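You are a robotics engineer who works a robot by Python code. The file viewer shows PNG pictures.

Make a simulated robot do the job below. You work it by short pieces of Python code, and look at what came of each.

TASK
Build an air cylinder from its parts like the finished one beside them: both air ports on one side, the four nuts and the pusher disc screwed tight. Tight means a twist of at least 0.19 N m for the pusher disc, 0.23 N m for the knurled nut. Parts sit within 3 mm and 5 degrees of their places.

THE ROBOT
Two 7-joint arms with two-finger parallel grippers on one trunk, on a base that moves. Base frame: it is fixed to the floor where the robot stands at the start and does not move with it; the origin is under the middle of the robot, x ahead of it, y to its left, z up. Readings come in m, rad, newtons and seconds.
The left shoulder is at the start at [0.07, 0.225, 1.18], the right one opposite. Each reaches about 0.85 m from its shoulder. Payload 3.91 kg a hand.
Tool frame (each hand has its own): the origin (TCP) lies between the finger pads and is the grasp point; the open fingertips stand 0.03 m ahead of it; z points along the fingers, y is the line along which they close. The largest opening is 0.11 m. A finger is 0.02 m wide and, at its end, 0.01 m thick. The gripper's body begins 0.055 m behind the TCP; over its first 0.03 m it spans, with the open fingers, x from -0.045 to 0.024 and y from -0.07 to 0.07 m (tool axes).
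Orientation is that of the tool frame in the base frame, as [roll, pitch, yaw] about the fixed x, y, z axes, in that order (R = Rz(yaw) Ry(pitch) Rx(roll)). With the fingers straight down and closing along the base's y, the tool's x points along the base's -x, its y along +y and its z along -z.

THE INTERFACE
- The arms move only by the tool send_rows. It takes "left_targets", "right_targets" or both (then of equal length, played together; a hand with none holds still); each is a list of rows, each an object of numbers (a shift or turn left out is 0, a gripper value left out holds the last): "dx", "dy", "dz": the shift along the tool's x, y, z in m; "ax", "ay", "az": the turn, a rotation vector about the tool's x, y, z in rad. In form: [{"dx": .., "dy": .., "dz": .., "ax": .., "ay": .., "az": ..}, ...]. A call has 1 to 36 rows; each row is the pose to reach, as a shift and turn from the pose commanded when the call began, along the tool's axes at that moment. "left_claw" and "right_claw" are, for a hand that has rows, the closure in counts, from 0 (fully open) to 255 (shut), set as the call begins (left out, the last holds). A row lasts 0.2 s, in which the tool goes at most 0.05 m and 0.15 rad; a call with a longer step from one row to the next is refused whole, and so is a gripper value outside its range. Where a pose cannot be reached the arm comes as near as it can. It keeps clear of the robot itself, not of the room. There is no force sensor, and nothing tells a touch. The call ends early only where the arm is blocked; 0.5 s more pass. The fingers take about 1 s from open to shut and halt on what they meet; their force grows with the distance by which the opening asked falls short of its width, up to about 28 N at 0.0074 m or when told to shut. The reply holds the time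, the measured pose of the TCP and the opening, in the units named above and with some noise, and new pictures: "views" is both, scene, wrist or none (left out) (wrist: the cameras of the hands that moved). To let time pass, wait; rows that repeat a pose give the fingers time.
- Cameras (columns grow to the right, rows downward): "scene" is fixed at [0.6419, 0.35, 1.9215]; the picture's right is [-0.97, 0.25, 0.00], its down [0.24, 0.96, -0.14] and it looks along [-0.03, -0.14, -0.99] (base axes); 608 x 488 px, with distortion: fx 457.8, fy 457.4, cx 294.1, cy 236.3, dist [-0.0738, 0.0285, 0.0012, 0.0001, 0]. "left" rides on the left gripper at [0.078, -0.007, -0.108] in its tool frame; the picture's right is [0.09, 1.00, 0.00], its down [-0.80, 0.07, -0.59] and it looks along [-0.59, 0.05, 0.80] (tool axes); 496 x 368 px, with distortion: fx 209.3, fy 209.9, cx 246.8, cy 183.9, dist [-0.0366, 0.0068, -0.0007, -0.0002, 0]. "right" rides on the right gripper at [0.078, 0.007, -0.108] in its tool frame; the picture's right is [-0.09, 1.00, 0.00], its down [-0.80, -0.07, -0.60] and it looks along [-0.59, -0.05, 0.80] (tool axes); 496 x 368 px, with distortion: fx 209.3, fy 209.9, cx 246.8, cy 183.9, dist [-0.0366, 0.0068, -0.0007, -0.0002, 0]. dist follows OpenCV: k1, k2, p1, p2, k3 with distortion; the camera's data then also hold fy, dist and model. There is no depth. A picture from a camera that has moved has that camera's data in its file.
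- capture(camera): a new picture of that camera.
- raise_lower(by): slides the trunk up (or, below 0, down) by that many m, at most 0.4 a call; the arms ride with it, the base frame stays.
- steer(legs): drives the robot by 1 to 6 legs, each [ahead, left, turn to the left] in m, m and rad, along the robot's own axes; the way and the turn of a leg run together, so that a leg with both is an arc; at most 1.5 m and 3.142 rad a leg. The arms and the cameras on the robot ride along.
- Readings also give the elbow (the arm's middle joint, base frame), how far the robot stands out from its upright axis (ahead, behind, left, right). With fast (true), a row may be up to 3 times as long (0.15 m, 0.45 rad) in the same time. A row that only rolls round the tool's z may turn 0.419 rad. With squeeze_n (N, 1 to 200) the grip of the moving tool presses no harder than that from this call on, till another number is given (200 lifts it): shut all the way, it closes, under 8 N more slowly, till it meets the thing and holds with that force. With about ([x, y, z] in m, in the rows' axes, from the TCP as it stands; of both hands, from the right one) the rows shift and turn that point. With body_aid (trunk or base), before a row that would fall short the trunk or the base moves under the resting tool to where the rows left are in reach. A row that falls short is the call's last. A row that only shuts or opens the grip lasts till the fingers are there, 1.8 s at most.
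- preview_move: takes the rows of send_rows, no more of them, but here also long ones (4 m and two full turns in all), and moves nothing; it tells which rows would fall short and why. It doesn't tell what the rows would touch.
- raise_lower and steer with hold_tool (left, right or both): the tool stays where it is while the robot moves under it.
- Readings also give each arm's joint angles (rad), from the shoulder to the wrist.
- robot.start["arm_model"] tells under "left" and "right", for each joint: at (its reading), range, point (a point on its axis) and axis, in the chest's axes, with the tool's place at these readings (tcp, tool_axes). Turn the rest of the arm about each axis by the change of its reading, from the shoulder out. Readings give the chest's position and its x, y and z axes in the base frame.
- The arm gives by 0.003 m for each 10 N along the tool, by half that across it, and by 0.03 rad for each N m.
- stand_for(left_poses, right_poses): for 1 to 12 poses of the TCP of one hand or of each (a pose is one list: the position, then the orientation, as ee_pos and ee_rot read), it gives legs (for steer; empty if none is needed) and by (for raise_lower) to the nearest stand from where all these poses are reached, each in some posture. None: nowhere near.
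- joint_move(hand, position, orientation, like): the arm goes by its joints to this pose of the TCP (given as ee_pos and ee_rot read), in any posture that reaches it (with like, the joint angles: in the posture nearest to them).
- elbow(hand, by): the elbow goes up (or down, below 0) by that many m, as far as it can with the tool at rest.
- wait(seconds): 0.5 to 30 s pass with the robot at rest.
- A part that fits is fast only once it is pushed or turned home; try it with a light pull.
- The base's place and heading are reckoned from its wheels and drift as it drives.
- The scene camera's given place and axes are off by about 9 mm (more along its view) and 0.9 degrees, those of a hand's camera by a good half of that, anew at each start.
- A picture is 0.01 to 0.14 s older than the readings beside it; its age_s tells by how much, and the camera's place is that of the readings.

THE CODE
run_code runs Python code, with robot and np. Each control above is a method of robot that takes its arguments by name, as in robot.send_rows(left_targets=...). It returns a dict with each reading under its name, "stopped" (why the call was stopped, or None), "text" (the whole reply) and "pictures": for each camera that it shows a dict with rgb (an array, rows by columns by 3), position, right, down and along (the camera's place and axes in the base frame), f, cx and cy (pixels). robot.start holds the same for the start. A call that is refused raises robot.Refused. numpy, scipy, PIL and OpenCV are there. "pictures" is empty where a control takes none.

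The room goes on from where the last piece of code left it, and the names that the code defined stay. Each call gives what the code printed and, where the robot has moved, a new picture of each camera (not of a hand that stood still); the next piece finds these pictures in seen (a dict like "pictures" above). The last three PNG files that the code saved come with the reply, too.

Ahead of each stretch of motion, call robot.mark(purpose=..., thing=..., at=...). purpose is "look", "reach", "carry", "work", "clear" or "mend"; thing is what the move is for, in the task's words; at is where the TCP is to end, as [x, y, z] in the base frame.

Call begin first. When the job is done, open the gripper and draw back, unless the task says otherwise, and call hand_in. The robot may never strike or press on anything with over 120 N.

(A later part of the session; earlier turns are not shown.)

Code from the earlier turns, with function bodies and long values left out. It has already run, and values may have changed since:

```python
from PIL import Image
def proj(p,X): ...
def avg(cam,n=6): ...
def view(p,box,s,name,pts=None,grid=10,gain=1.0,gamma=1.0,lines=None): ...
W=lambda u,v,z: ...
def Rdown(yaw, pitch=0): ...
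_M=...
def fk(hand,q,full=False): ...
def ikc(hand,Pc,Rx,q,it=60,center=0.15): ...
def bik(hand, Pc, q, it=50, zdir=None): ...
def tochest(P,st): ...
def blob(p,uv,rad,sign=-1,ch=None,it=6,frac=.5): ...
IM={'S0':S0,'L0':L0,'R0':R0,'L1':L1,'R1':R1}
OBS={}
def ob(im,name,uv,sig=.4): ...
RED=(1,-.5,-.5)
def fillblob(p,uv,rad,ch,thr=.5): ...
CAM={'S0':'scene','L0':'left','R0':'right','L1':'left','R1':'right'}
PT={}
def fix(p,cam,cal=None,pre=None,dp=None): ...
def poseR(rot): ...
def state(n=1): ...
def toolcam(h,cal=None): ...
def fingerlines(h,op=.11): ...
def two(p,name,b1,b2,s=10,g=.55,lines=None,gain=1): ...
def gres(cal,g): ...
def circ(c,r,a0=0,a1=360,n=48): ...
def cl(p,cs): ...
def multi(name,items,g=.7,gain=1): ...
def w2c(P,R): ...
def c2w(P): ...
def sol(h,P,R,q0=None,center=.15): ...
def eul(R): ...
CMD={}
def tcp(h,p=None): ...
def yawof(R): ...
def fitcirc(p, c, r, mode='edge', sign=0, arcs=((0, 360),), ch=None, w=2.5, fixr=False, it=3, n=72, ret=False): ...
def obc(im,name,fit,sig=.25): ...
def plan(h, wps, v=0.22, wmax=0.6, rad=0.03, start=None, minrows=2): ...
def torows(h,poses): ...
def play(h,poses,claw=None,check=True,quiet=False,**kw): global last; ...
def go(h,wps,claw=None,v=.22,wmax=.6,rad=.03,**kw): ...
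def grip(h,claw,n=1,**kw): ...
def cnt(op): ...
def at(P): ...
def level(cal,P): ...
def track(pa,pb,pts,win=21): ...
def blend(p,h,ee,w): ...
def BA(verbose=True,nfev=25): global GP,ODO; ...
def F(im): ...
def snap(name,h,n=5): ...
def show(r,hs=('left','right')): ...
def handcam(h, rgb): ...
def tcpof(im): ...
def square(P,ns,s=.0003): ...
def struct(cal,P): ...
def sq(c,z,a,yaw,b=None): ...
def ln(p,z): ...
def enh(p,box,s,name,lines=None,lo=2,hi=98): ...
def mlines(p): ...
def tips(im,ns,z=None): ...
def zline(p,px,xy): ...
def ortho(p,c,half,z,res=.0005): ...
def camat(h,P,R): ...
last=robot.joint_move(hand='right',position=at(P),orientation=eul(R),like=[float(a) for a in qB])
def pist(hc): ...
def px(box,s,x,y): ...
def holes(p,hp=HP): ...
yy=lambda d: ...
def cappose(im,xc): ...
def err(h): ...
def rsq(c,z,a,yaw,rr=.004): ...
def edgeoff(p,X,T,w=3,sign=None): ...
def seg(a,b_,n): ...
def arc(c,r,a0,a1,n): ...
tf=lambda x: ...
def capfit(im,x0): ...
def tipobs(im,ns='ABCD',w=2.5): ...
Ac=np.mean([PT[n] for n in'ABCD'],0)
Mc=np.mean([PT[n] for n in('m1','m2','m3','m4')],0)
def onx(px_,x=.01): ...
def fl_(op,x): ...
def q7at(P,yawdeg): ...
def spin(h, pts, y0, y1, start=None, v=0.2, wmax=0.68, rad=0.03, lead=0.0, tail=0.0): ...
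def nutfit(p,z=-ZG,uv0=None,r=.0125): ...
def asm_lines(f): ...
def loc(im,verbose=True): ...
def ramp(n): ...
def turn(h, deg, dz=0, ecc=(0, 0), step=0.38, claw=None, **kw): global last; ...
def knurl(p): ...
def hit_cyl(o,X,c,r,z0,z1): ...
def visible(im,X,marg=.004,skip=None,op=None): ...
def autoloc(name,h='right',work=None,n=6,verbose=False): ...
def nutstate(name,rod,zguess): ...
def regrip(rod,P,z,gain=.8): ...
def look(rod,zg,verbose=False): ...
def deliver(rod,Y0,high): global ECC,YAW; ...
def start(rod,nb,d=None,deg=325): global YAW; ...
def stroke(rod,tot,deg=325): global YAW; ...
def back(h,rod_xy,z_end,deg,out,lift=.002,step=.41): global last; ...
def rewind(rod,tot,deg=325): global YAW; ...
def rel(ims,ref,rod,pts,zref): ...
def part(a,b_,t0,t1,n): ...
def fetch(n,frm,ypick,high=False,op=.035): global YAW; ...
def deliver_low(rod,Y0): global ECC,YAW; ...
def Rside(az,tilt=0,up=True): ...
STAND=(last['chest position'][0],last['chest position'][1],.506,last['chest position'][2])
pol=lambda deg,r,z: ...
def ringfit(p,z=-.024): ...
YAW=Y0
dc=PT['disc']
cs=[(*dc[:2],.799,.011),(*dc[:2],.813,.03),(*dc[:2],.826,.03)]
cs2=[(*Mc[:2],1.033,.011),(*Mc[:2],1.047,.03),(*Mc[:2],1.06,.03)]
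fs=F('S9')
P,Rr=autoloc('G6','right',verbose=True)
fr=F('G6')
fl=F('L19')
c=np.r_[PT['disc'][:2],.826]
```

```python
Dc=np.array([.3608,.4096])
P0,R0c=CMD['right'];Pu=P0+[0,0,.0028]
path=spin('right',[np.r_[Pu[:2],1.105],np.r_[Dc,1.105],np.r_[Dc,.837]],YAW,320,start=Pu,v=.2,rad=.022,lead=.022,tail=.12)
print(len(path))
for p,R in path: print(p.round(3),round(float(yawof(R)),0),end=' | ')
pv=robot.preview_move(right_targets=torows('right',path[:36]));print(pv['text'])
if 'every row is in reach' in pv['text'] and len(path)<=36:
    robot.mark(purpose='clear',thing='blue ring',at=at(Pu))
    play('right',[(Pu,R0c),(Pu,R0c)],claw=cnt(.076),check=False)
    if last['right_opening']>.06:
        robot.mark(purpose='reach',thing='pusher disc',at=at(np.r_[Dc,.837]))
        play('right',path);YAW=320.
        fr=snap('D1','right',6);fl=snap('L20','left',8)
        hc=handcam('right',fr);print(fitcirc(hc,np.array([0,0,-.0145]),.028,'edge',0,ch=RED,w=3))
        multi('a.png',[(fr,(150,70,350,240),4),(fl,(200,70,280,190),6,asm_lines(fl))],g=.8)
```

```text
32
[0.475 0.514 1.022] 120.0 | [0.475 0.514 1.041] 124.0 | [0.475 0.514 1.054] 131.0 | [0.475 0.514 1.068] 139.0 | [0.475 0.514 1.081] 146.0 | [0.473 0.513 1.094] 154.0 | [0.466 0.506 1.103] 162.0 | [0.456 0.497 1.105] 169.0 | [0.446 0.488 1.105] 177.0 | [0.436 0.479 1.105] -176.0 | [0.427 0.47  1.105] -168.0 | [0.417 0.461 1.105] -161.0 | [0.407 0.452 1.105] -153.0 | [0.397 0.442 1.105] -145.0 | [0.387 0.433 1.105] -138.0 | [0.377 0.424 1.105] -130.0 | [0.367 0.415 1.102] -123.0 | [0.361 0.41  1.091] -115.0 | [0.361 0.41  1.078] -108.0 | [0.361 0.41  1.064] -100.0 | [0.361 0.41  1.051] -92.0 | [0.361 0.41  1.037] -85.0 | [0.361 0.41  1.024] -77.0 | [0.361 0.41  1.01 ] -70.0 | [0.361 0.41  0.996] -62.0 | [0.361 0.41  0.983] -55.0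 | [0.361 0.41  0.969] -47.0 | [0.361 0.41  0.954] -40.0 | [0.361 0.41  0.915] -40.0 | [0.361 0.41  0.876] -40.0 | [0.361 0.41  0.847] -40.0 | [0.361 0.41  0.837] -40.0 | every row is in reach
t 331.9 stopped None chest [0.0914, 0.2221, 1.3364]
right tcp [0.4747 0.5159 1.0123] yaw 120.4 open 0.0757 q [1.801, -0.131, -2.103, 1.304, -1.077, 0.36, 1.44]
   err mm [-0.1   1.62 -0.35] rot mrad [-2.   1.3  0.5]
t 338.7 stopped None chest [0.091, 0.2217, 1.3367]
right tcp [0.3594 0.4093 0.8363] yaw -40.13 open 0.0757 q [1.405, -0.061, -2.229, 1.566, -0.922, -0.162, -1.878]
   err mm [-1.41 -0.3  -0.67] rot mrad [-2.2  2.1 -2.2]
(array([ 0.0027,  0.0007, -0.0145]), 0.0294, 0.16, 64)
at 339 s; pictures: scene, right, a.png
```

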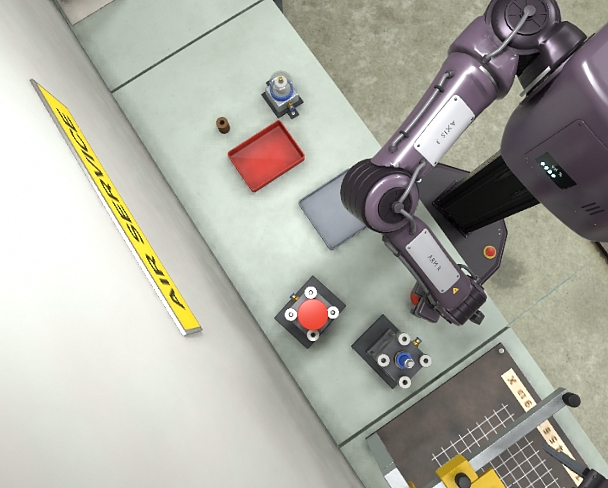

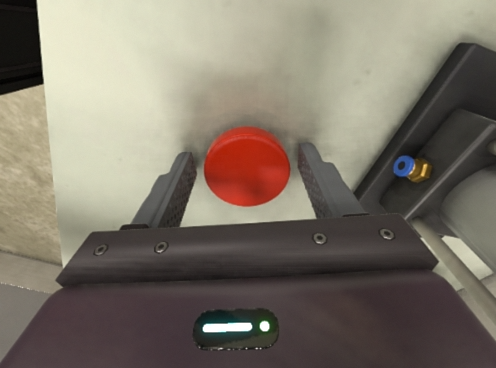

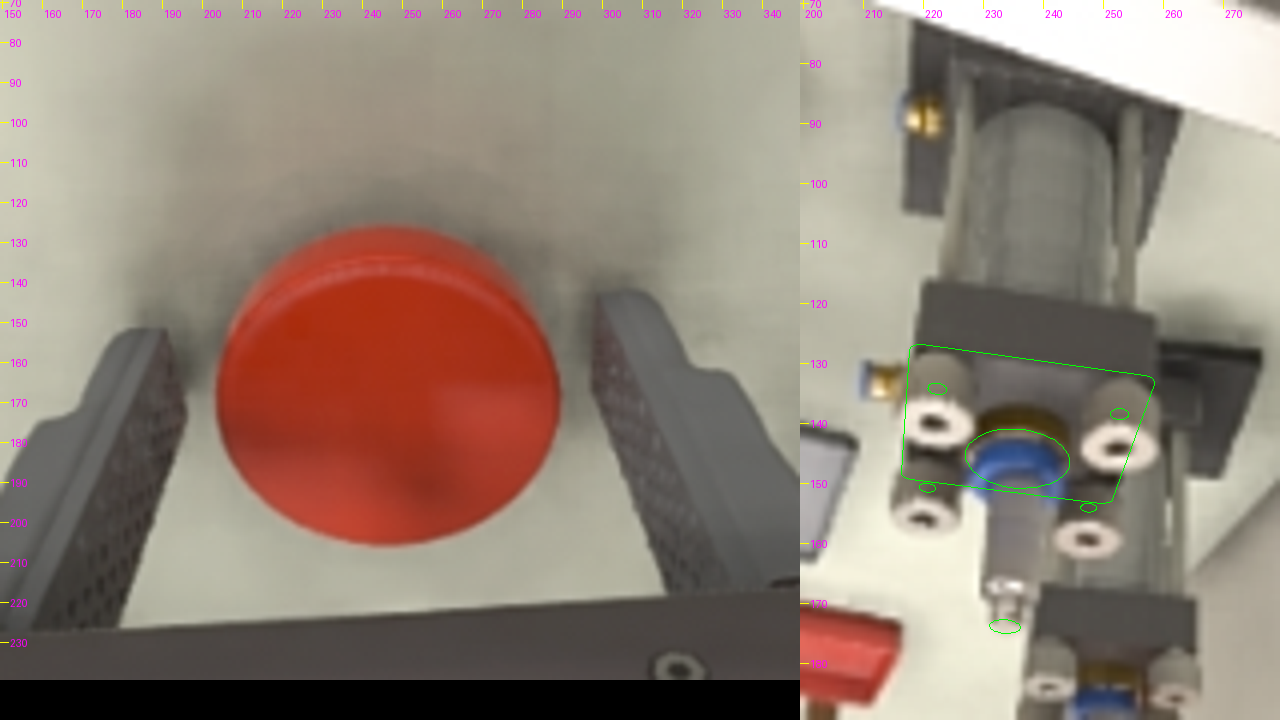

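```python
import inspect;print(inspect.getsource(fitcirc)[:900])
hc=handcam('right',F('D1'))
for z in(-.009,-.010,-.011,-.012,-.013,-.014):
    print(z,fitcirc(hc,np.array([.002,.0007,z]),.028,'edge',0,arcs=[(-85,85)],ch=RED,w=3), fitcirc(hc,np.array([.002,.0007,z]),.028,'edge',0,arcs=[(-85,85)],ch=RED,w=3,fixr=True))
for z in(-.018,-.020,-.022,-.024):
    print(z,fitcirc(hc,np.array([.002,.0007,z]),.028,'edge',0,arcs=[(110,250)],ch=RED,w=3,fixr=True))
view(hc,(190,110,300,220),9,'a.png',gamma=.7,lines=cl(hc,[(.0014,.0007,-.0105,.027),(.0014,.0007,-.022,.028)]))
```

```text
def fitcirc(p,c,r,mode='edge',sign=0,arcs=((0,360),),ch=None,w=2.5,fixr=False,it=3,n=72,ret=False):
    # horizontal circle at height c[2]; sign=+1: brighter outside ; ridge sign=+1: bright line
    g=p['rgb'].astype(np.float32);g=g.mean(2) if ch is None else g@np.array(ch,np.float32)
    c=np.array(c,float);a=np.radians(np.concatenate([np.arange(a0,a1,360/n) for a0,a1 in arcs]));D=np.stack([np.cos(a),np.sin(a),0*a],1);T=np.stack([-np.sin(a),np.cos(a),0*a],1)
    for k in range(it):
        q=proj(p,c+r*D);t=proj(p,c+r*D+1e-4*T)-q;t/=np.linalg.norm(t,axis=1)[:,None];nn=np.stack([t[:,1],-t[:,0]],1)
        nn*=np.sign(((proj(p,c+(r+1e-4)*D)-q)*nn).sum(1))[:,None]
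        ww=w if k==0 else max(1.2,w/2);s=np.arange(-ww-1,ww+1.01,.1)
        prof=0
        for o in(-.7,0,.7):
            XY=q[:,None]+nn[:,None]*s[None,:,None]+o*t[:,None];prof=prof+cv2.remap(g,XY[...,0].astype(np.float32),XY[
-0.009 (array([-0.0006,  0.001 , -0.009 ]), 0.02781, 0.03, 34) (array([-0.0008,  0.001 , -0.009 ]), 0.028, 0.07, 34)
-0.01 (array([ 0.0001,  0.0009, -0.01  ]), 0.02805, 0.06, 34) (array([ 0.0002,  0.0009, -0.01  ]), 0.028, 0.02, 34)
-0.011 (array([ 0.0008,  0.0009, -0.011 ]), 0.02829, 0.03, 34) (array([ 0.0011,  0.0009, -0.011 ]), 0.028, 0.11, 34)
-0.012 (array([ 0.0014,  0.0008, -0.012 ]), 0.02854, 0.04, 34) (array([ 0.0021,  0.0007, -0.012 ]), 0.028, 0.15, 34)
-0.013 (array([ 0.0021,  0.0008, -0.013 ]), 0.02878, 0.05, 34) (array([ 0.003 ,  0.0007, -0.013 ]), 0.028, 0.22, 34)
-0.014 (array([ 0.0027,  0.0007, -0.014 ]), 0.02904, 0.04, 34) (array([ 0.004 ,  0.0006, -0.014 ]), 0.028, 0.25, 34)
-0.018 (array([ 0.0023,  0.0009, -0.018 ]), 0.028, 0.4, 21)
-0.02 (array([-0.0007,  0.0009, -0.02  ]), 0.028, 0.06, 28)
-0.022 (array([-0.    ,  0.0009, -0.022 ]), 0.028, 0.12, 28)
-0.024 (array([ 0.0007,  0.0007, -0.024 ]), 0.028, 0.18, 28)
at 339 s; pictures: a.png
```

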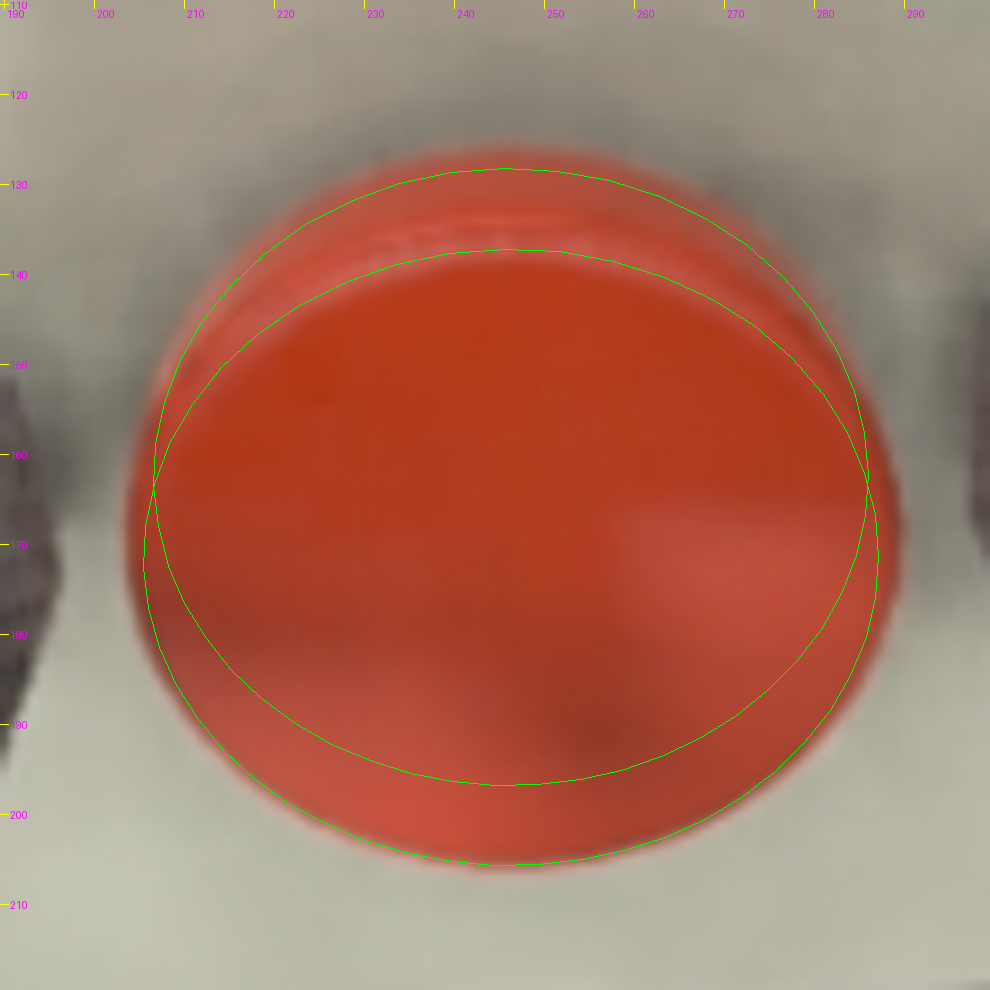

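```python
print(STAND)
Rod=np.array([.4755,.5149,1.006])
def dirv(a): return np.array([np.cos(np.radians(a)),np.sin(np.radians(a)),0])
for az in(0,10,20,30):
    Rs=Rside(np.radians(az),0,False);pre=Rod-.075*dirv(az)
    Rm=Rdown(np.radians((az-55)/2),np.radians(60))
    path=plan('left',[(np.array([.37,.58,1.15]),Rm),(pre,Rs),(Rod-.016*dirv(az),Rs)],v=.2,wmax=.6,rad=.04)
    pv=robot.preview_move(left_targets=torows('left',path));print(az,len(path),pv['text'])
print(pv.keys())
```

```text
(0.0907, 0.2219, 0.506, 1.3367)
0 16 every row is in reach
10 17 left hand would fall short: row 14, 15, 16, 17 (row 14: the arm would meet the other arm; short by 0.006 m and 0.035 rad; the last pose is in reach with the trunk moved by -0.2 m; with body_aid the robot looks for a place from which the rows are in reach)
20 18 left hand would fall short: row 14, 15, 16, 17, 18 (row 14: the arm would meet the other arm; short by 0.01 m and 0.052 rad; the last pose is in reach with the trunk moved by 0.1 m; with body_aid the robot looks for a place from which the rows are in reach)
30 19 left hand would fall short: row 10, 14, 15, 16, 17, 18, 19 (row 10: joint 3, 4 at its end (1 is at the shoulder); short by 0.006 m and 0.035 rad; the last pose is in reach with the trunk moved by -0.25 m; with body_aid the robot looks for a place from which the rows are in reach)
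dict_keys(['stopped', 'text', 'left hand would fall short', 'pictures'])
at 339 s; pictures: scene
```

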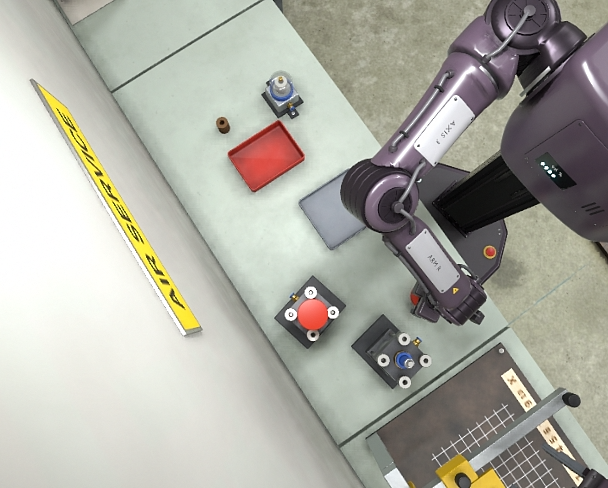

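```python
knob=W(.41,.545,1.063);print(knob)
def segd(a,b,c,d,n=25):
    s=np.linspace(0,1,n)[:,None];return np.linalg.norm((a+(b-a)*s)[:,None]-(c+(d-c)*s)[None],axis=2).min()
bar=(W(.39,.545,1.045),W(.75,.545,1.045));post=(W(.41,.545,.8),W(.41,.545,1.07))
def simpath(h,path,center=0.,verbose=True,q=None):
    q=np.array(last[h+'_joint angles']) if q is None else q;out=[]
    for P,R in path:
        Pc,Rx=w2c(P,R);q,e,mg,el=ikc(h,Pc,Rx,q,it=14,center=center);p,r,pts,ax=fk(h,q,True);w=c2w(pts);T=c2w(p)[0]
        d=[min(segd(w[a],w[b],*o) for o in(bar,post)) for a,b in((1,3),(3,5))]+[min(segd(w[5],T,*o) for o in(bar,post))]
        out.append((q,d))
        if verbose: print(q.round(2),'e%.3f'%e,'el',w[3].round(2),'wr',w[5].round(2),np.round(d,3))
    return out
for az in(0,10):
    Rs=Rside(np.radians(az),0,False);pre=Rod-.075*dirv(az);Rm=Rdown(np.radians((az-55)/2),np.radians(60))
    path=plan('left',[(np.array([.37,.58,1.15]),Rm),(pre,Rs),(Rod-.016*dirv(az),Rs)],v=.2,wmax=.6,rad=.04)
    for c in(0,.05):
        print('az',az,'center',c);simpath('left',path,c)
```

```text
[0.2057 0.6502 1.063 ]
az 0 center 0
[ 2.28  1.29 -2.21  1.79 -1.23  0.62  0.7 ] e0.000 el [-0.02  0.74  1.39] wr [0.28 0.79 1.33] [0.355 0.3   0.12 ]
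[ 2.27  1.36 -2.19  1.87 -1.15  0.59  0.81] e0.000 el [-0.04  0.74  1.38] wr [0.27 0.78 1.32] [0.355 0.286 0.118]
[ 2.25  1.46 -2.18  1.98 -1.04  0.54  0.93] e0.000 el [-0.06  0.73  1.36] wr [0.26 0.76 1.31] [0.354 0.265 0.118]
[ 2.23  1.54 -2.18  2.08 -0.93  0.48  1.04] e0.000 el [-0.08  0.73  1.34] wr [0.25 0.74 1.29] [0.354 0.244 0.123]
[ 2.2   1.61 -2.2   2.18 -0.81  0.4   1.13] e0.000 el [-0.1   0.72  1.33] wr [0.24 0.71 1.28] [0.355 0.222 0.131]
[ 2.17  1.67 -2.23  2.27 -0.69  0.3   1.2 ] e0.000 el [-0.11  0.71  1.32] wr [0.23 0.69 1.26] [0.355 0.2   0.143]
[ 2.13  1.71 -2.3   2.34 -0.54  0.2   1.23] e0.000 el [-0.12  0.7   1.31] wr [0.23 0.66 1.25] [0.356 0.177 0.151]
[ 2.07  1.72 -2.41  2.38 -0.33  0.09  1.17] e0.000 el [-0.12  0.7   1.31] wr [0.22 0.64 1.22] [0.357 0.147 0.137]
[ 1.99  1.65 -2.57  2.38 -0.02 -0.    1.07] e0.000 el [-0.11  0.71  1.31] wr [0.21 0.62 1.18] [0.355 0.113 0.11 ]
[ 1.71  1.47 -2.57  2.35  0.4  -0.07  0.99] e0.000 el [-0.06  0.73  1.32] wr [0.21 0.6  1.14] [0.344 0.088 0.088]
[ 1.48  1.25 -2.57  2.27  0.79 -0.13  0.92] e0.000 el [-0.    0.75  1.31] wr [0.21 0.57 1.1 ] [0.316 0.08  0.082]
[ 1.26  1.04 -2.52  2.16  1.11 -0.19  0.86] e0.000 el [0.05 0.74 1.27] wr [0.21 0.55 1.06] [0.269 0.077 0.097]
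[ 1.07  0.88 -2.44  2.02  1.33 -0.22  0.81] e0.000 el [0.08 0.73 1.22] wr [0.21 0.53 1.02] [0.213 0.071 0.121]
[ 1.    0.78 -2.37  1.91  1.38 -0.26  0.83] e0.000 el [0.1  0.71 1.2 ] wr [0.23 0.52 1.01] [0.181 0.061 0.138]
[ 1.03  0.74 -2.33  1.85  1.32 -0.31  0.88] e0.000 el [0.12 0.71 1.2 ] wr [0.26 0.51 1.01] [0.171 0.054 0.146]
[ 1.03  0.72 -2.32  1.83  1.3  -0.32  0.9 ] e0.000 el [0.12 0.71 1.2 ] wr [0.27 0.51 1.01] [0.168 0.053 0.15 ]
az 0 center 0.05
[ 2.21  1.3  -2.12  1.79 -1.26  0.61  0.69] e0.000 el [-0.02  0.74  1.38] wr [0.28 0.79 1.33] [0.353 0.299 0.12 ]
[ 2.13  1.38 -2.03  1.87 -1.19  0.57  0.79] e0.000 el [-0.04  0.74  1.37] wr [0.27 0.78 1.32] [0.352 0.285 0.118]
[ 2.03  1.47 -1.94  1.98 -1.08  0.53  0.92] e0.000 el [-0.06  0.73  1.35] wr [0.26 0.76 1.31] [0.352 0.265 0.118]
[ 1.94  1.54 -1.89  2.08 -0.94  0.47  1.04] e0.000 el [-0.08  0.73  1.34] wr [0.25 0.74 1.29] [0.353 0.244 0.123]
[ 1.85  1.6  -1.85  2.18 -0.79  0.4   1.14] e0.000 el [-0.1   0.72  1.33] wr [0.24 0.71 1.28] [0.356 0.222 0.131]
[ 1.76  1.65 -1.84  2.27 -0.64  0.31  1.22] e0.000 el [-0.11  0.71  1.33] wr [0.23 0.69 1.26] [0.358 0.2   0.143]
[ 1.66  1.68 -1.86  2.34 -0.46  0.21  1.25] e0.000 el [-0.12  0.71  1.33] wr [0.23 0.66 1.25] [0.36  0.177 0.151]
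[ 1.53  1.68 -1.91  2.38 -0.24  0.09  1.2 ] e0.000 el [-0.12  0.71  1.33] wr [0.22 0.64 1.22] [0.36  0.147 0.137]
[ 1.37  1.62 -1.97  2.38  0.04 -0.    1.09] e0.000 el [-0.1   0.71  1.33] wr [0.21 0.62 1.18] [0.356 0.113 0.11 ]
[ 1.18  1.51 -2.01  2.35  0.34 -0.07  0.97] e0.000 el [-0.08  0.73  1.31] wr [0.21 0.6  1.14] [0.344 0.088 0.088]
[ 0.99  1.36 -2.01  2.28  0.63 -0.1   0.86] e0.000 el [-0.04  0.73  1.28] wr [0.21 0.57 1.1 ] [0.321 0.08  0.082]
[ 0.8   1.2  -1.96  2.18  0.86 -0.09  0.77] e0.000 el [-0.02  0.73  1.24] wr [0.21 0.55 1.06] [0.286 0.081 0.097]
[ 0.62  1.05 -1.87  2.06  1.03 -0.06  0.71] e0.000 el [-0.    0.71  1.2 ] wr [0.21 0.53 1.02] [0.249 0.079 0.121]
[ 0.53  0.95 -1.75  1.96  1.04 -0.06  0.7 ] e0.000 el [0.01 0.7  1.17] wr [0.23 0.52 1.01] [0.222 0.074 0.138]
[ 0.51  0.89 -1.66  1.91  0.96 -0.09  0.71] e0.000 el [0.02 0.69 1.16] wr [0.26 0.51 1.01] [0.207 0.066 0.146]
[ 0.48  0.88 -1.6   1.89  0.91 -0.08  0.71] e0.000 el [0.02 0.69 1.15] wr [0.27 0.51 1.01] [0.203 0.064 0.15 ]
az 10 center 0
[ 2.28  1.29 -2.21  1.79 -1.23  0.62  0.7 ] e0.000 el [-0.02  0.74  1.39] wr [0.28 0.79 1.33] [0.355 0.3   0.12 ]
[ 2.27  1.37 -2.19  1.87 -1.16  0.59  0.81] e0.000 el [-0.04  0.74  1.38] wr [0.27 0.78 1.32] [0.355 0.286 0.118]
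[ 2.26  1.46 -2.18  1.98 -1.06  0.53  0.94] e0.000 el [-0.06  0.73  1.36] wr [0.26 0.76 1.31] [0.354 0.267 0.118]
[ 2.24  1.54 -2.18  2.08 -0.95  0.46  1.05] e0.000 el [-0.08  0.73  1.34] wr [0.25 0.74 1.3 ] [0.354 0.246 0.121]
[ 2.22  1.62 -2.19  2.18 -0.84  0.37  1.15] e0.000 el [-0.1   0.72  1.33] wr [0.24 0.71 1.28] [0.355 0.226 0.128]
[ 2.19  1.68 -2.22  2.27 -0.73  0.27  1.22] e0.000 el [-0.11  0.71  1.32] wr [0.23 0.69 1.27] [0.355 0.205 0.138]
[ 2.16  1.73 -2.27  2.35 -0.6   0.16  1.27] e0.000 el [-0.12  0.7   1.31] wr [0.22 0.66 1.26] [0.356 0.186 0.15 ]
[ 2.12  1.75 -2.37  2.41 -0.43  0.04  1.25] e0.000 el [-0.13  0.7   1.3 ] wr [0.22 0.64 1.23] [0.357 0.164 0.15 ]
[ 2.05  1.72 -2.52  2.44 -0.16 -0.09  1.14] e0.000 el [-0.12  0.7   1.31] wr [0.21 0.61 1.2 ] [0.357 0.137 0.13 ]
[ 1.81  1.55 -2.57  2.43  0.26 -0.19  1.02] e0.000 el [-0.09  0.72  1.32] wr [0.21 0.59 1.17] [0.351 0.115 0.113]
[ 1.55  1.32 -2.57  2.37  0.71 -0.27  0.9 ] e0.000 el [-0.02  0.74  1.32] wr [0.2  0.56 1.13] [0.327 0.107 0.107]
[ 1.33  1.08 -2.55  2.28  1.1  -0.34  0.79] e0.000 el [0.04 0.75 1.28] wr [0.2  0.53 1.09] [0.28  0.102 0.118]
[ 1.11  0.89 -2.46  2.15  1.37 -0.37  0.7 ] e0.000 el [0.08 0.73 1.23] wr [0.21 0.51 1.06] [0.22  0.092 0.138]
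[ 0.85  0.79 -2.25  2.01  1.47 -0.33  0.61] e0.003 el [0.08 0.7  1.18] wr [0.21 0.48 1.02] [0.174 0.085 0.166]
[ 0.79  0.72 -2.15  1.9   1.47 -0.35  0.63] e0.001 el [0.09 0.69 1.16] wr [0.24 0.47 1.01] [0.151 0.076 0.18 ]
[ 0.82  0.69 -2.12  1.85  1.4  -0.39  0.69] e0.000 el [0.1  0.69 1.16] wr [0.26 0.48 1.01] [0.143 0.067 0.182]
[ 0.83  0.68 -2.11  1.83  1.38 -0.41  0.71] e0.000 el [0.11 0.69 1.16] wr [0.27 0.48 1.01] [0.14  0.064 0.184]
az 10 center 0.05
[ 2.21  1.3  -2.12  1.79 -1.26  0.61  0.69] e0.000 el [-0.02  0.74  1.38] wr [0.28 0.79 1.33] [0.353 0.299 0.12 ]
[ 2.13  1.38 -2.03  1.87 -1.2   0.57  0.79] e0.000 el [-0.04  0.74  1.37] wr [0.27 0.78 1.32] [0.352 0.285 0.118]
[ 2.04  1.47 -1.94  1.98 -1.09  0.51  0.93] e0.000 el [-0.06  0.73  1.35] wr [0.26 0.76 1.31] [0.352 0.266 0.118]
[ 1.95  1.54 -1.88  2.08 -0.96  0.45  1.05] e0.000 el [-0.08  0.73  1.34] wr [0.25 0.74 1.3 ] [0.354 0.246 0.121]
[ 1.86  1.61 -1.85  2.18 -0.82  0.38  1.15] e0.000 el [-0.1   0.72  1.33] wr [0.24 0.71 1.28] [0.356 0.226 0.128]
[ 1.78  1.66 -1.83  2.27 -0.68  0.28  1.24] e0.000 el [-0.11  0.71  1.33] wr [0.23 0.69 1.27] [0.359 0.205 0.138]
[ 1.69  1.69 -1.84  2.36 -0.52  0.17  1.29] e0.000 el [-0.12  0.71  1.33] wr [0.22 0.66 1.26] [0.361 0.186 0.15 ]
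[ 1.58  1.7  -1.88  2.42 -0.33  0.04  1.28] e0.000 el [-0.12  0.7   1.33] wr [0.22 0.64 1.23] [0.361 0.164 0.15 ]
[ 1.43  1.66 -1.94  2.44 -0.06 -0.09  1.17] e0.000 el [-0.11  0.71  1.33] wr [0.21 0.61 1.2 ] [0.359 0.137 0.13 ]
[ 1.25  1.56 -2.    2.43  0.25 -0.19  1.02] e0.000 el [-0.09  0.72  1.32] wr [0.21 0.59 1.17] [0.351 0.115 0.113]
[ 1.05  1.41 -2.02  2.38  0.58 -0.25  0.86] e0.000 el [-0.05  0.73  1.3 ] wr [0.2  0.56 1.13] [0.329 0.107 0.107]
[ 0.85  1.23 -1.99  2.3   0.87 -0.27  0.71] e0.000 el [-0.02  0.73  1.25] wr [0.2  0.53 1.09] [0.294 0.104 0.118]
[ 0.65  1.07 -1.9   2.18  1.07 -0.24  0.6 ] e0.000 el [-0.    0.72  1.2 ] wr [0.21 0.51 1.06] [0.253 0.101 0.137]
[ 0.46  0.91 -1.76  2.05  1.19 -0.17  0.53] e0.000 el [0.01 0.69 1.16] wr [0.21 0.48 1.02] [0.217 0.102 0.165]
[ 0.36  0.82 -1.62  1.95  1.16 -0.15  0.52] e0.000 el [0.01 0.67 1.13] wr [0.24 0.47 1.01] [0.198 0.1   0.18 ]
[ 0.34  0.77 -1.51  1.9   1.07 -0.17  0.54] e0.000 el [0.01 0.66 1.12] wr [0.26 0.48 1.01] [0.189 0.091 0.182]
[ 0.31  0.75 -1.44  1.89  1.01 -0.16  0.53] e0.000 el [0.01 0.65 1.12] wr [0.27 0.48 1.01] [0.188 0.091 0.184]
at 339 s; pictures: none, as the robot has not moved
```

```python
def simpath(h,path,center=0.,verbose=True,q=None):
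    q=np.array(last[h+'_joint angles']) if q is None else q;out=[]
    for P,R in path:
        Pc,Rx=w2c(P,R);q,e,mg,el=ikc(h,Pc,Rx,q,it=14,center=center);p,r,pts,ax=fk(h,q,True);w=c2w(pts);T=c2w(p)[0]
        d=[min(segd(w[a],w[b],*o) for o in(bar,post)) for a,b in((1,3),(3,4),(4,5))]+[min(segd(w[5],T,*o) for o in(bar,post))]
        out.append((q,d,e,w))
        if verbose: print(q.round(2),'e%.3f'%e,'el',w[3].round(2),'w5',w[4].round(2),'wr',w[5].round(2),np.round(d,3))
    return out
def lpath(az,back=.07):
    Rs=Rside(np.radians(az),0,False);pre=Rod-back*dirv(az)
    return plan('left',[(pre+[-.01,.03,.13],Rdown(np.radians(az-12),np.radians(72))),(pre,Rs),(Rod-.016*dirv(az),Rs)],v=.2,wmax=.6,rad=.04)
for az in(10,20,30,40,50):
    for c in(0,.05,.15):
        o=simpath('left',lpath(az),c,False)
        print(az,c,'min clear',np.min([k[1] for k in o],0).round(3),'max e %.3f'%max(k[2] for k in o),'end q',o[-1][0].round(2),'el',o[-1][3][3].round(2))
simpath('left',lpath(30),.05);
view(F('S9'),(440,330,608,488),6,'a.png',pts=proj(F('S9'),np.array([knob,*bar,*post])))
```

```text
10 0 min clear [0.14  0.07  0.136 0.116] max e 0.003 end q [ 0.83  0.68 -2.11  1.83  1.38 -0.41  0.71] el [0.11 0.69 1.16]
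10 0.05 min clear [0.186 0.113 0.14  0.116] max e 0.003 end q [ 0.33  0.76 -1.47  1.89  1.03 -0.17  0.54] el [0.02 0.66 1.12]
10 0.15 min clear [0.223 0.139 0.141 0.116] max e 0.003 end q [ 0.03  0.69 -1.09  1.91  0.8  -0.05  0.42] el [-0.03  0.61  1.09]
20 0 min clear [0.131 0.098 0.159 0.116] max e 0.044 end q [ 0.51  0.61 -1.74  1.81  1.38 -0.37  0.48] el [0.07 0.65 1.11]
20 0.05 min clear [0.192 0.142 0.158 0.116] max e 0.045 end q [ 0.11  0.58 -1.23  1.86  1.06 -0.14  0.33] el [-0.    0.6   1.08]
20 0.15 min clear [0.234 0.159 0.158 0.116] max e 0.046 end q [-0.15  0.46 -0.91  1.89  0.81 -0.02  0.2 ] el [-0.04  0.54  1.06]
30 0 min clear [0.15  0.141 0.161 0.116] max e 0.059 end q [ 0.26  0.46 -1.44  1.76  1.39 -0.28  0.28] el [0.05 0.59 1.07]
30 0.05 min clear [0.18  0.152 0.162 0.116] max e 0.060 end q [-0.12  0.32 -0.98  1.82  1.02 -0.02  0.11] el [-0.02  0.51  1.05]
30 0.15 min clear [0.213 0.161 0.163 0.116] max e 0.060 end q [-0.25  0.22 -0.81  1.85  0.85  0.06  0.02] el [-0.04  0.47  1.05]
40 0 min clear [0.236 0.168 0.168 0.117] max e 0.224 end q [ 1.47  0.07 -2.57  1.83  0.12 -1.98  2.47] el [0.3  0.6  1.29]
40 0.05 min clear [0.168 0.146 0.167 0.117] max e 0.063 end q [-0.24  0.05 -0.81  1.75  1.    0.13 -0.06] el [-0.01  0.42  1.04]
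40 0.15 min clear [0.175 0.154 0.168 0.117] max e 0.063 end q [-0.27  0.03 -0.78  1.76  0.95  0.15 -0.08] el [-0.01  0.41  1.04]
50 0 min clear [0.189 0.178 0.199 0.117] max e 0.085 end q [ 1.32  0.14 -2.35  1.75 -0.01 -2.01  2.42] el [0.28 0.61 1.25]
50 0.05 min clear [0.171 0.163 0.197 0.117] max e 0.087 end q [ 1.26  0.2  -2.23  1.74 -0.25 -2.01  2.56] el [0.26 0.62 1.23]
50 0.15 min clear [0.157 0.153 0.192 0.117] max e 0.092 end q [ 1.22  0.22 -2.17  1.73 -0.37 -2.01  2.63] el [0.26 0.63 1.22]
[ 2.21  1.3  -2.12  1.79 -1.26  0.6   0.7 ] e0.000 el [-0.02  0.74  1.38] w5 [0.26 0.78 1.4 ] wr [0.28 0.79 1.33] [0.353 0.345 0.303 0.121]
[ 2.14  1.38 -2.03  1.88 -1.2   0.53  0.81] e0.000 el [-0.04  0.74  1.37] w5 [0.24 0.77 1.39] wr [0.27 0.78 1.32] [0.352 0.334 0.29  0.118]
[ 2.05  1.47 -1.94  1.99 -1.1   0.45  0.95] e0.000 el [-0.06  0.73  1.35] w5 [0.22 0.75 1.38] wr [0.26 0.75 1.31] [0.352 0.319 0.271 0.116]
[ 1.97  1.54 -1.88  2.1  -1.    0.35  1.08] e0.000 el [-0.08  0.73  1.34] w5 [0.21 0.73 1.36] wr [0.25 0.73 1.3 ] [0.354 0.303 0.251 0.118]
[ 1.89  1.59 -1.84  2.2  -0.88  0.24  1.19] e0.000 el [-0.09  0.72  1.33] w5 [0.19 0.71 1.35] wr [0.24 0.71 1.29] [0.356 0.285 0.233 0.122]
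[ 1.81  1.64 -1.81  2.3  -0.76  0.12  1.28] e0.000 el [-0.1   0.71  1.33] w5 [0.18 0.69 1.33] wr [0.23 0.68 1.28] [0.357 0.267 0.216 0.128]
[ 1.73  1.66 -1.81  2.39 -0.64 -0.03  1.36] e0.000 el [-0.11  0.71  1.33] w5 [0.17 0.67 1.32] wr [0.23 0.65 1.27] [0.359 0.25  0.202 0.137]
[ 1.65  1.66 -1.81  2.46 -0.51 -0.2   1.4 ] e0.000 el [-0.11  0.71  1.33] w5 [0.17 0.64 1.3 ] wr [0.22 0.62 1.26] [0.359 0.234 0.192 0.147]
[ 1.56  1.63 -1.83  2.51 -0.36 -0.38  1.42] e0.006 el [-0.1   0.72  1.33] w5 [0.16 0.62 1.28] wr [0.22 0.59 1.25] [0.357 0.218 0.186 0.156]
[ 1.45  1.57 -1.85  2.51 -0.15 -0.58  1.37] e0.043 el [-0.09  0.72  1.33] w5 [0.17 0.61 1.26] wr [0.23 0.58 1.23] [0.352 0.194 0.176 0.149]
[ 1.31  1.46 -1.89  2.51  0.17 -0.77  1.19] e0.060 el [-0.06  0.73  1.32] w5 [0.17 0.59 1.22] wr [0.23 0.55 1.21] [0.339 0.168 0.166 0.152]
[ 1.11  1.23 -1.95  2.51  0.78 -0.92  0.76] e0.043 el [-0.    0.74  1.28] w5 [0.17 0.53 1.18] wr [0.23 0.51 1.2 ] [0.298 0.161 0.162 0.178]
[ 0.79  0.91 -1.82  2.5   1.41 -0.9   0.17] e0.000 el [0.05 0.71 1.19] w5 [0.17 0.45 1.15] wr [0.23 0.46 1.19] [0.204 0.154 0.215 0.211]
[ 0.37  0.75 -1.52  2.39  1.41 -0.65 -0.02] e0.000 el [0.02 0.66 1.12] w5 [0.17 0.41 1.12] wr [0.23 0.44 1.15] [0.18  0.152 0.229 0.214]
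[ 0.13  0.64 -1.37  2.22  1.33 -0.4   0.01] e0.000 el [-0.01  0.61  1.09] w5 [0.17 0.39 1.08] wr [0.24 0.42 1.1 ] [0.2   0.175 0.237 0.216]
[-0.04  0.51 -1.25  2.03  1.26 -0.16  0.07] e0.000 el [-0.02  0.56  1.06] w5 [0.18 0.36 1.03] wr [0.25 0.4  1.04] [0.227 0.207 0.253 0.225]
[-0.1   0.4  -1.13  1.87  1.18 -0.03  0.12] e0.000 el [-0.02  0.53  1.05] w5 [0.2  0.36 1.01] wr [0.26 0.39 1.01] [0.242 0.221 0.264 0.23 ]
[-0.1   0.35 -1.03  1.83  1.08 -0.03  0.12] e0.000 el [-0.02  0.52  1.05] w5 [0.22 0.37 1.  ] wr [0.29 0.41 1.01] [0.24  0.215 0.257 0.225]
[-0.12  0.32 -0.98  1.82  1.02 -0.02  0.11] e0.000 el [-0.02  0.51  1.05] w5 [0.23 0.37 1.  ] wr [0.3  0.41 1.01] [0.244 0.216 0.255 0.224]
at 339 s; pictures: a.png
```

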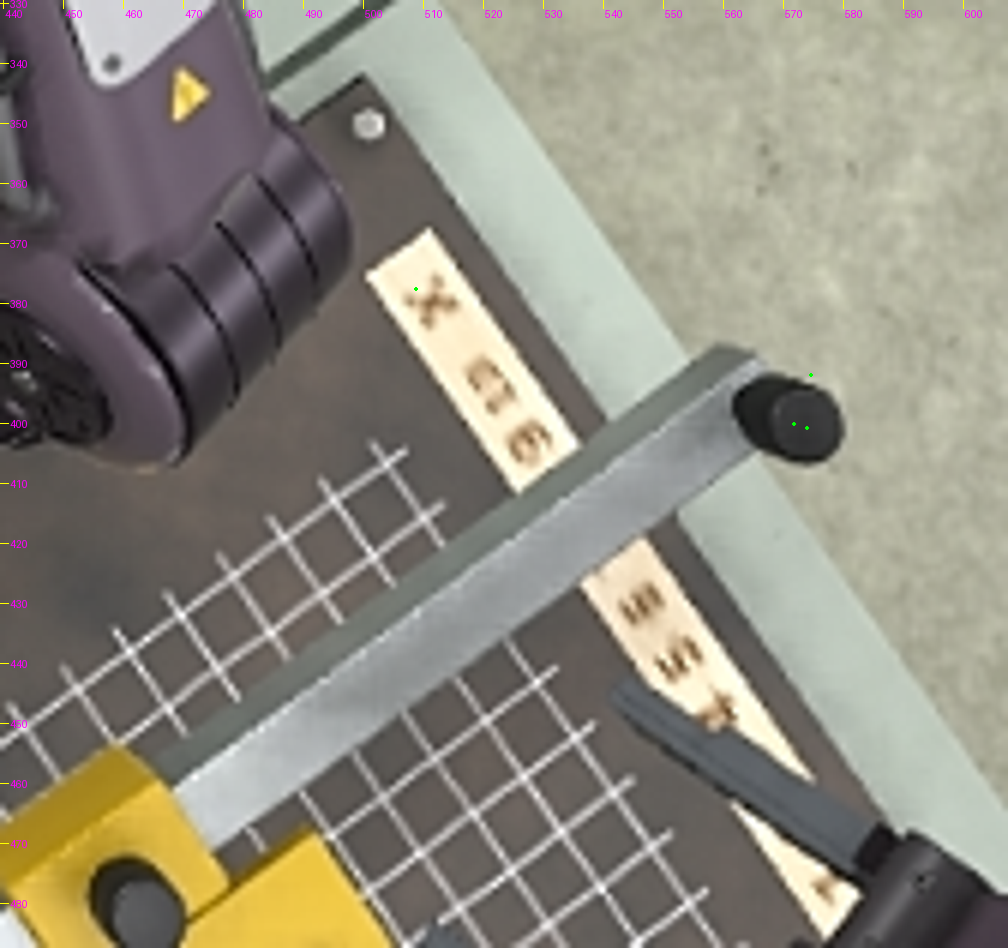

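```python
import time
post=(W(.41,.545,1.0),W(.41,.545,1.07))
def handpts(P,R,op=.05):
    L=[(x,y,.03) for x in(-.01,.01) for y in(-op/2-.011,op/2+.011)]+[(x,y,z) for x in(-.045,.024) for y in(-.06,0,.06) for z in(-.055,-.1)]+[(.095,y,-.1) for y in(-.02,.02)]
    return P+np.array(L)@R.T
def roomclear(P,R):
    X=handpts(P,R);r=np.linalg.norm(X[:,:2]-Rod[:2],axis=1)
    d1=np.hypot(np.maximum(r-.10,0),np.maximum(1.135-X[:,2],0));d2=np.hypot(np.maximum(r-.045,0),np.maximum(1.045-X[:,2],0));d3=np.hypot(np.maximum(r-.057,0),np.maximum(X[:,2]-.99,0))
    s=np.linspace(0,1,25)[:,None];B=bar[0]+(bar[1]-bar[0])*s;d4=np.linalg.norm(X[:,None]-B[None],axis=2).min()-.025
    return min(d1.min(),d2.min()),d3.min(),d4
def mk(x,az):
    Rs=Rside(np.radians(az),0,False);pre=Rod-x[5]*dirv(az)
    return plan('left',[(np.array(x[:3]),Rdown(np.radians(x[3]),np.radians(x[4]))),(pre,Rs)],v=.2,wmax=.6,rad=.06)
def score(x,az,pr=False):
    p=mk(x,az);rc=np.min([roomclear(*k) for k in p],0);o=simpath('left',p,.02,False)
    cl_=np.min([k[1] for k in o]);e=max(k[2] for k in o);q4=max(k[0][3] for k in o)
    if pr: print(rc.round(3),cl_,e,q4,len(p))
    return min(rc[0]-.035,rc[1]-.015,rc[2]-.04,(cl_-.11)*.7,(2.48-q4)*.2)-3*e
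t0=time.time();az=25;best=np.array([.37,.56,1.12,-10,55,.085]);sb=score(best,az,True);rg_=np.random.default_rng(0)
while time.time()-t0<40:
    x=best+rg_.normal(size=6)*[.012,.015,.012,6,5,.005];s=score(x,az)
    if s>sb: best,sb=x,s
print(best,sb);score(best,az,True);simpath('left',mk(best,az),0.);
```

```text
[0.015 0.011 0.045] 0.11039852087054211 0.010449197108239222 2.51327 17
[  0.3549   0.5728   1.1205 -31.7032  40.0483   0.0975] -0.00432812459193151
[0.031 0.02  0.037] 0.10995783685563638 3.3422138886441676e-16 2.500920351410698 17
[ 2.28  1.3  -2.21  1.81 -1.22  0.61  0.73] e0.000 el [-0.03  0.74  1.39] w5 [0.26 0.77 1.39] wr [0.28 0.79 1.33] [0.355 0.344 0.299 0.118]
[ 2.26  1.37 -2.19  1.94 -1.14  0.53  0.89] e0.000 el [-0.04  0.74  1.38] w5 [0.24 0.75 1.38] wr [0.28 0.76 1.31] [0.354 0.325 0.276 0.11 ]
[ 2.23  1.44 -2.18  2.1  -1.03  0.41  1.08] e0.000 el [-0.06  0.73  1.36] w5 [0.23 0.72 1.36] wr [0.27 0.72 1.3 ] [0.354 0.3   0.246 0.111]
[ 2.2   1.48 -2.2   2.23 -0.92  0.28  1.25] e0.000 el [-0.07  0.73  1.35] w5 [0.22 0.69 1.34] wr [0.26 0.68 1.28] [0.353 0.275 0.22  0.123]
[ 2.15  1.51 -2.22  2.33 -0.81  0.13  1.37] e0.000 el [-0.07  0.73  1.34] w5 [0.2  0.66 1.32] wr [0.25 0.65 1.27] [0.353 0.253 0.2   0.136]
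[ 2.1   1.55 -2.27  2.41 -0.67 -0.04  1.37] e0.000 el [-0.08  0.73  1.34] w5 [0.19 0.64 1.3 ] wr [0.24 0.62 1.24] [0.353 0.229 0.18  0.145]
[ 2.03  1.58 -2.34  2.46 -0.5  -0.19  1.32] e0.000 el [-0.09  0.72  1.33] w5 [0.17 0.63 1.27] wr [0.22 0.6  1.22] [0.353 0.204 0.163 0.145]
[ 1.94  1.58 -2.43  2.49 -0.26 -0.33  1.22] e0.000 el [-0.09  0.72  1.33] w5 [0.16 0.61 1.24] wr [0.21 0.58 1.2 ] [0.352 0.178 0.15  0.138]
[ 1.83  1.5  -2.54  2.5   0.08 -0.44  1.07] e0.000 el [-0.07  0.73  1.33] w5 [0.15 0.6  1.2 ] wr [0.21 0.56 1.18] [0.348 0.156 0.142 0.135]
[ 1.62  1.34 -2.57  2.48  0.51 -0.53  0.89] e0.000 el [-0.03  0.74  1.32] w5 [0.14 0.57 1.17] wr [0.2  0.54 1.15] [0.332 0.144 0.138 0.138]
[ 1.4   1.13 -2.56  2.43  0.96 -0.58  0.7 ] e0.000 el [0.03 0.75 1.3 ] w5 [0.13 0.54 1.13] wr [0.2  0.51 1.13] [0.294 0.145 0.144 0.147]
[ 1.19  0.94 -2.5   2.34  1.32 -0.6   0.53] e0.000 el [0.07 0.74 1.25] w5 [0.12 0.51 1.09] wr [0.2  0.49 1.11] [0.24  0.14  0.157 0.161]
[ 0.89  0.86 -2.27  2.25  1.47 -0.54  0.37] e0.003 el [0.07 0.71 1.2 ] w5 [0.12 0.47 1.06] wr [0.2  0.46 1.08] [0.195 0.132 0.181 0.18 ]
[ 0.56  0.8  -1.96  2.16  1.47 -0.4   0.27] e0.007 el [0.04 0.68 1.14] w5 [0.13 0.43 1.04] wr [0.2  0.44 1.05] [0.18  0.139 0.204 0.2  ]
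[ 0.32  0.7  -1.73  2.05  1.47 -0.27  0.23] e0.005 el [0.02 0.64 1.1 ] w5 [0.14 0.4  1.02] wr [0.21 0.42 1.03] [0.179 0.157 0.229 0.22 ]
[ 0.18  0.61 -1.61  1.96  1.47 -0.16  0.23] e0.002 el [0.01 0.61 1.08] w5 [0.14 0.37 1.  ] wr [0.21 0.4  1.01] [0.188 0.175 0.248 0.228]
[ 0.14  0.58 -1.57  1.93  1.47 -0.13  0.23] e0.001 el [0.   0.6  1.08] w5 [0.15 0.36 1.  ] wr [0.21 0.39 1.01] [0.193 0.182 0.255 0.23 ]
at 339 s; pictures: none, as the robot has not moved
```

```python
LW=best.copy()
P0,R0c=CMD['right'];Pg=P0+R0c@[-.0004,.0009,0]
robot.mark(purpose='reach',thing='pusher disc',at=at(Pg))
play('right',[(Pg,R0c)]*3,claw=255,check=False)
fr=snap('D2','right',6);hc=handcam('right',fr)
for z in(-.009,-.010,-.011,-.012):
    print(z,fitcirc(hc,np.array([.0,.0,z]),.028,'edge',0,arcs=[(-60,60)],ch=RED,w=3,fixr=True))
view(hc,(180,110,310,220),8,'a.png',gamma=.7,lines=cl(hc,[(.0,.0,-.010,.028),(.0,.0,-.021,.028)]))
```

```text
t 340.1 stopped None chest [0.0911, 0.2218, 1.3367]
right tcp [0.3621 0.4112 0.838 ] yaw -40.13 open 0.0564 q [1.408, -0.061, -2.229, 1.566, -0.92, -0.161, -1.88]
   err mm [0.41 1.18 0.95] rot mrad [-0.8  1.3 -2.3]
-0.009 (array([-0.0025,  0.0003, -0.009 ]), 0.028, 0.1, 24)
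-0.01 (array([-0.0016,  0.0002, -0.01  ]), 0.028, 0.05, 24)
-0.011 (array([-0.0006,  0.0001, -0.011 ]), 0.028, 0.05, 24)
-0.012 (array([ 0.0003,  0.    , -0.012 ]), 0.028, 0.04, 24)
at 340 s; pictures: scene, right, a.png
```

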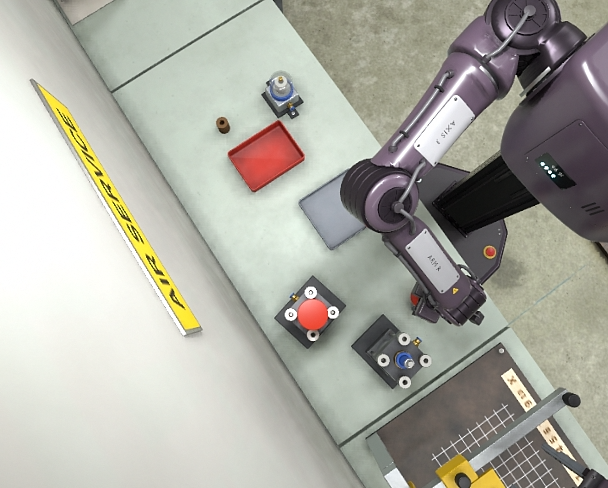

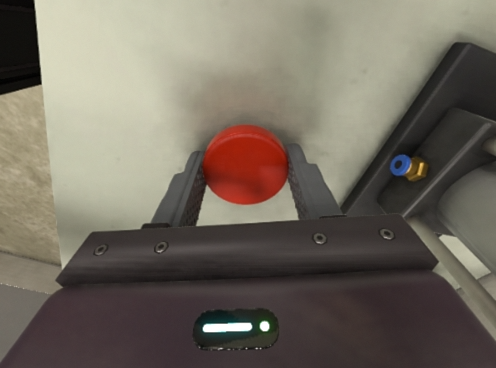

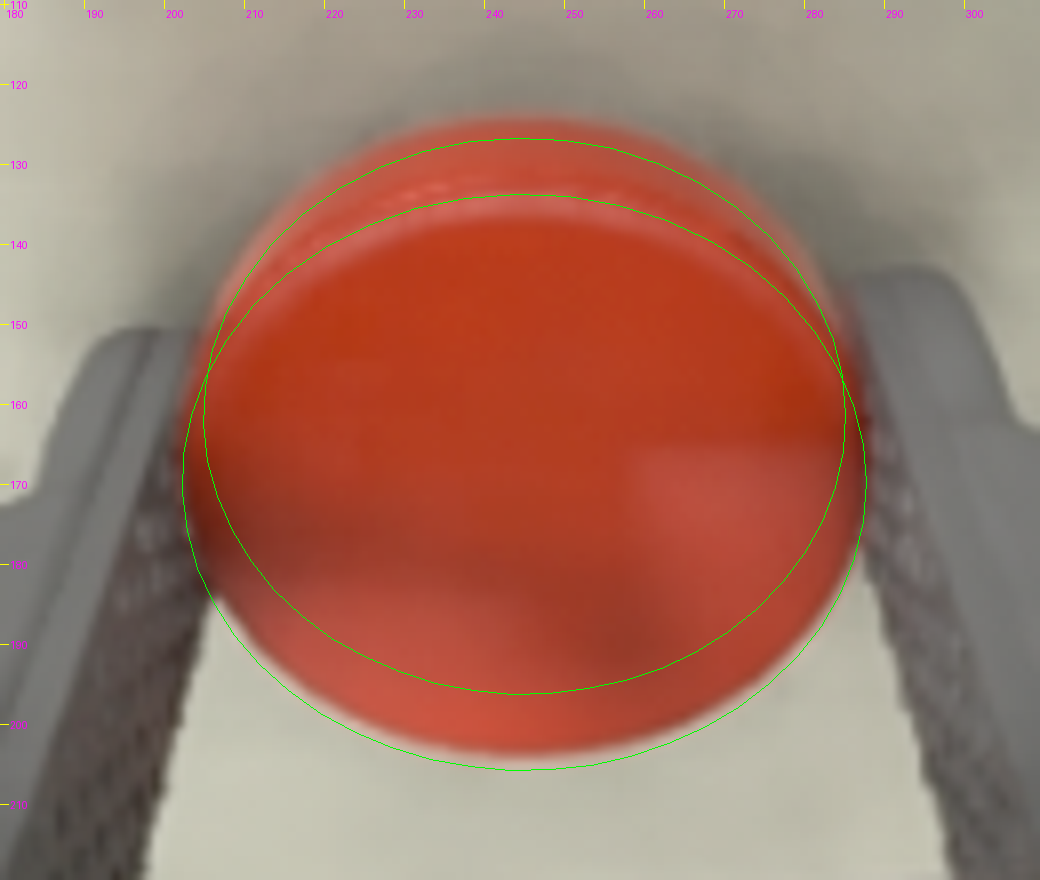

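```python
Ph=np.array([.4757,.5150,1.092])
P0=CMD['right'][0]
path=spin('right',[np.r_[P0[:2],1.108],np.r_[Ph[:2],1.108],Ph],320,367,v=.2,rad=.035,lead=.14,tail=.012)
for p,R in path: print(p.round(3),round(float(yawof(R)),0),end=' | ')
robot.mark(purpose='carry',thing='pusher disc',at=at(Ph))
if play('right',path) is not None: YAW=367.
fr=snap('D3','right',6);fl=snap('L21','left',8)
multi('a.png',[(fr,(150,70,350,240),4),(fl,(200,100,280,200),7,asm_lines(fl))],g=.8)
Rs=Rside(np.radians(25),0,False)
for back_ in(.0975,):
    path=plan('left',[(np.array([.355,.57,1.12]),Rdown(np.radians(-31),np.radians(41))),(Rod-back_*dirv(25),Rs),(Rod-.016*dirv(25),Rs)],v=.2,wmax=.6,rad=.05)
    print(len(path),robot.preview_move(left_targets=torows('left',path))['text'])
```

```text
[0.362 0.41  0.847] -40.0 | [0.362 0.41  0.876] -40.0 | [0.362 0.41  0.914] -40.0 | [0.362 0.41  0.953] -40.0 | [0.362 0.41  0.992] -37.0 | [0.362 0.41  1.031] -31.0 | [0.362 0.41  1.069] -24.0 | [0.372 0.419 1.103] -18.0 | [0.4   0.445 1.108] -11.0 | [0.428 0.471 1.108] -4.0 | [0.457 0.498 1.108] 2.0 | [0.476 0.515 1.102] 7.0 | [0.476 0.515 1.092] 7.0 | t 343.2 stopped None chest [0.0921, 0.2219, 1.3374]
right tcp [0.4771 0.5141 1.0904] yaw 6.77 open 0.0564 q [1.988, -0.101, -2.068, 1.379, -1.107, 0.503, -2.827]
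   err mm [ 1.36 -0.93 -1.61] rot mrad [ 1.3  1.9 -4. ]
19 every row is in reach
at 343 s; pictures: scene, right, a.png
```

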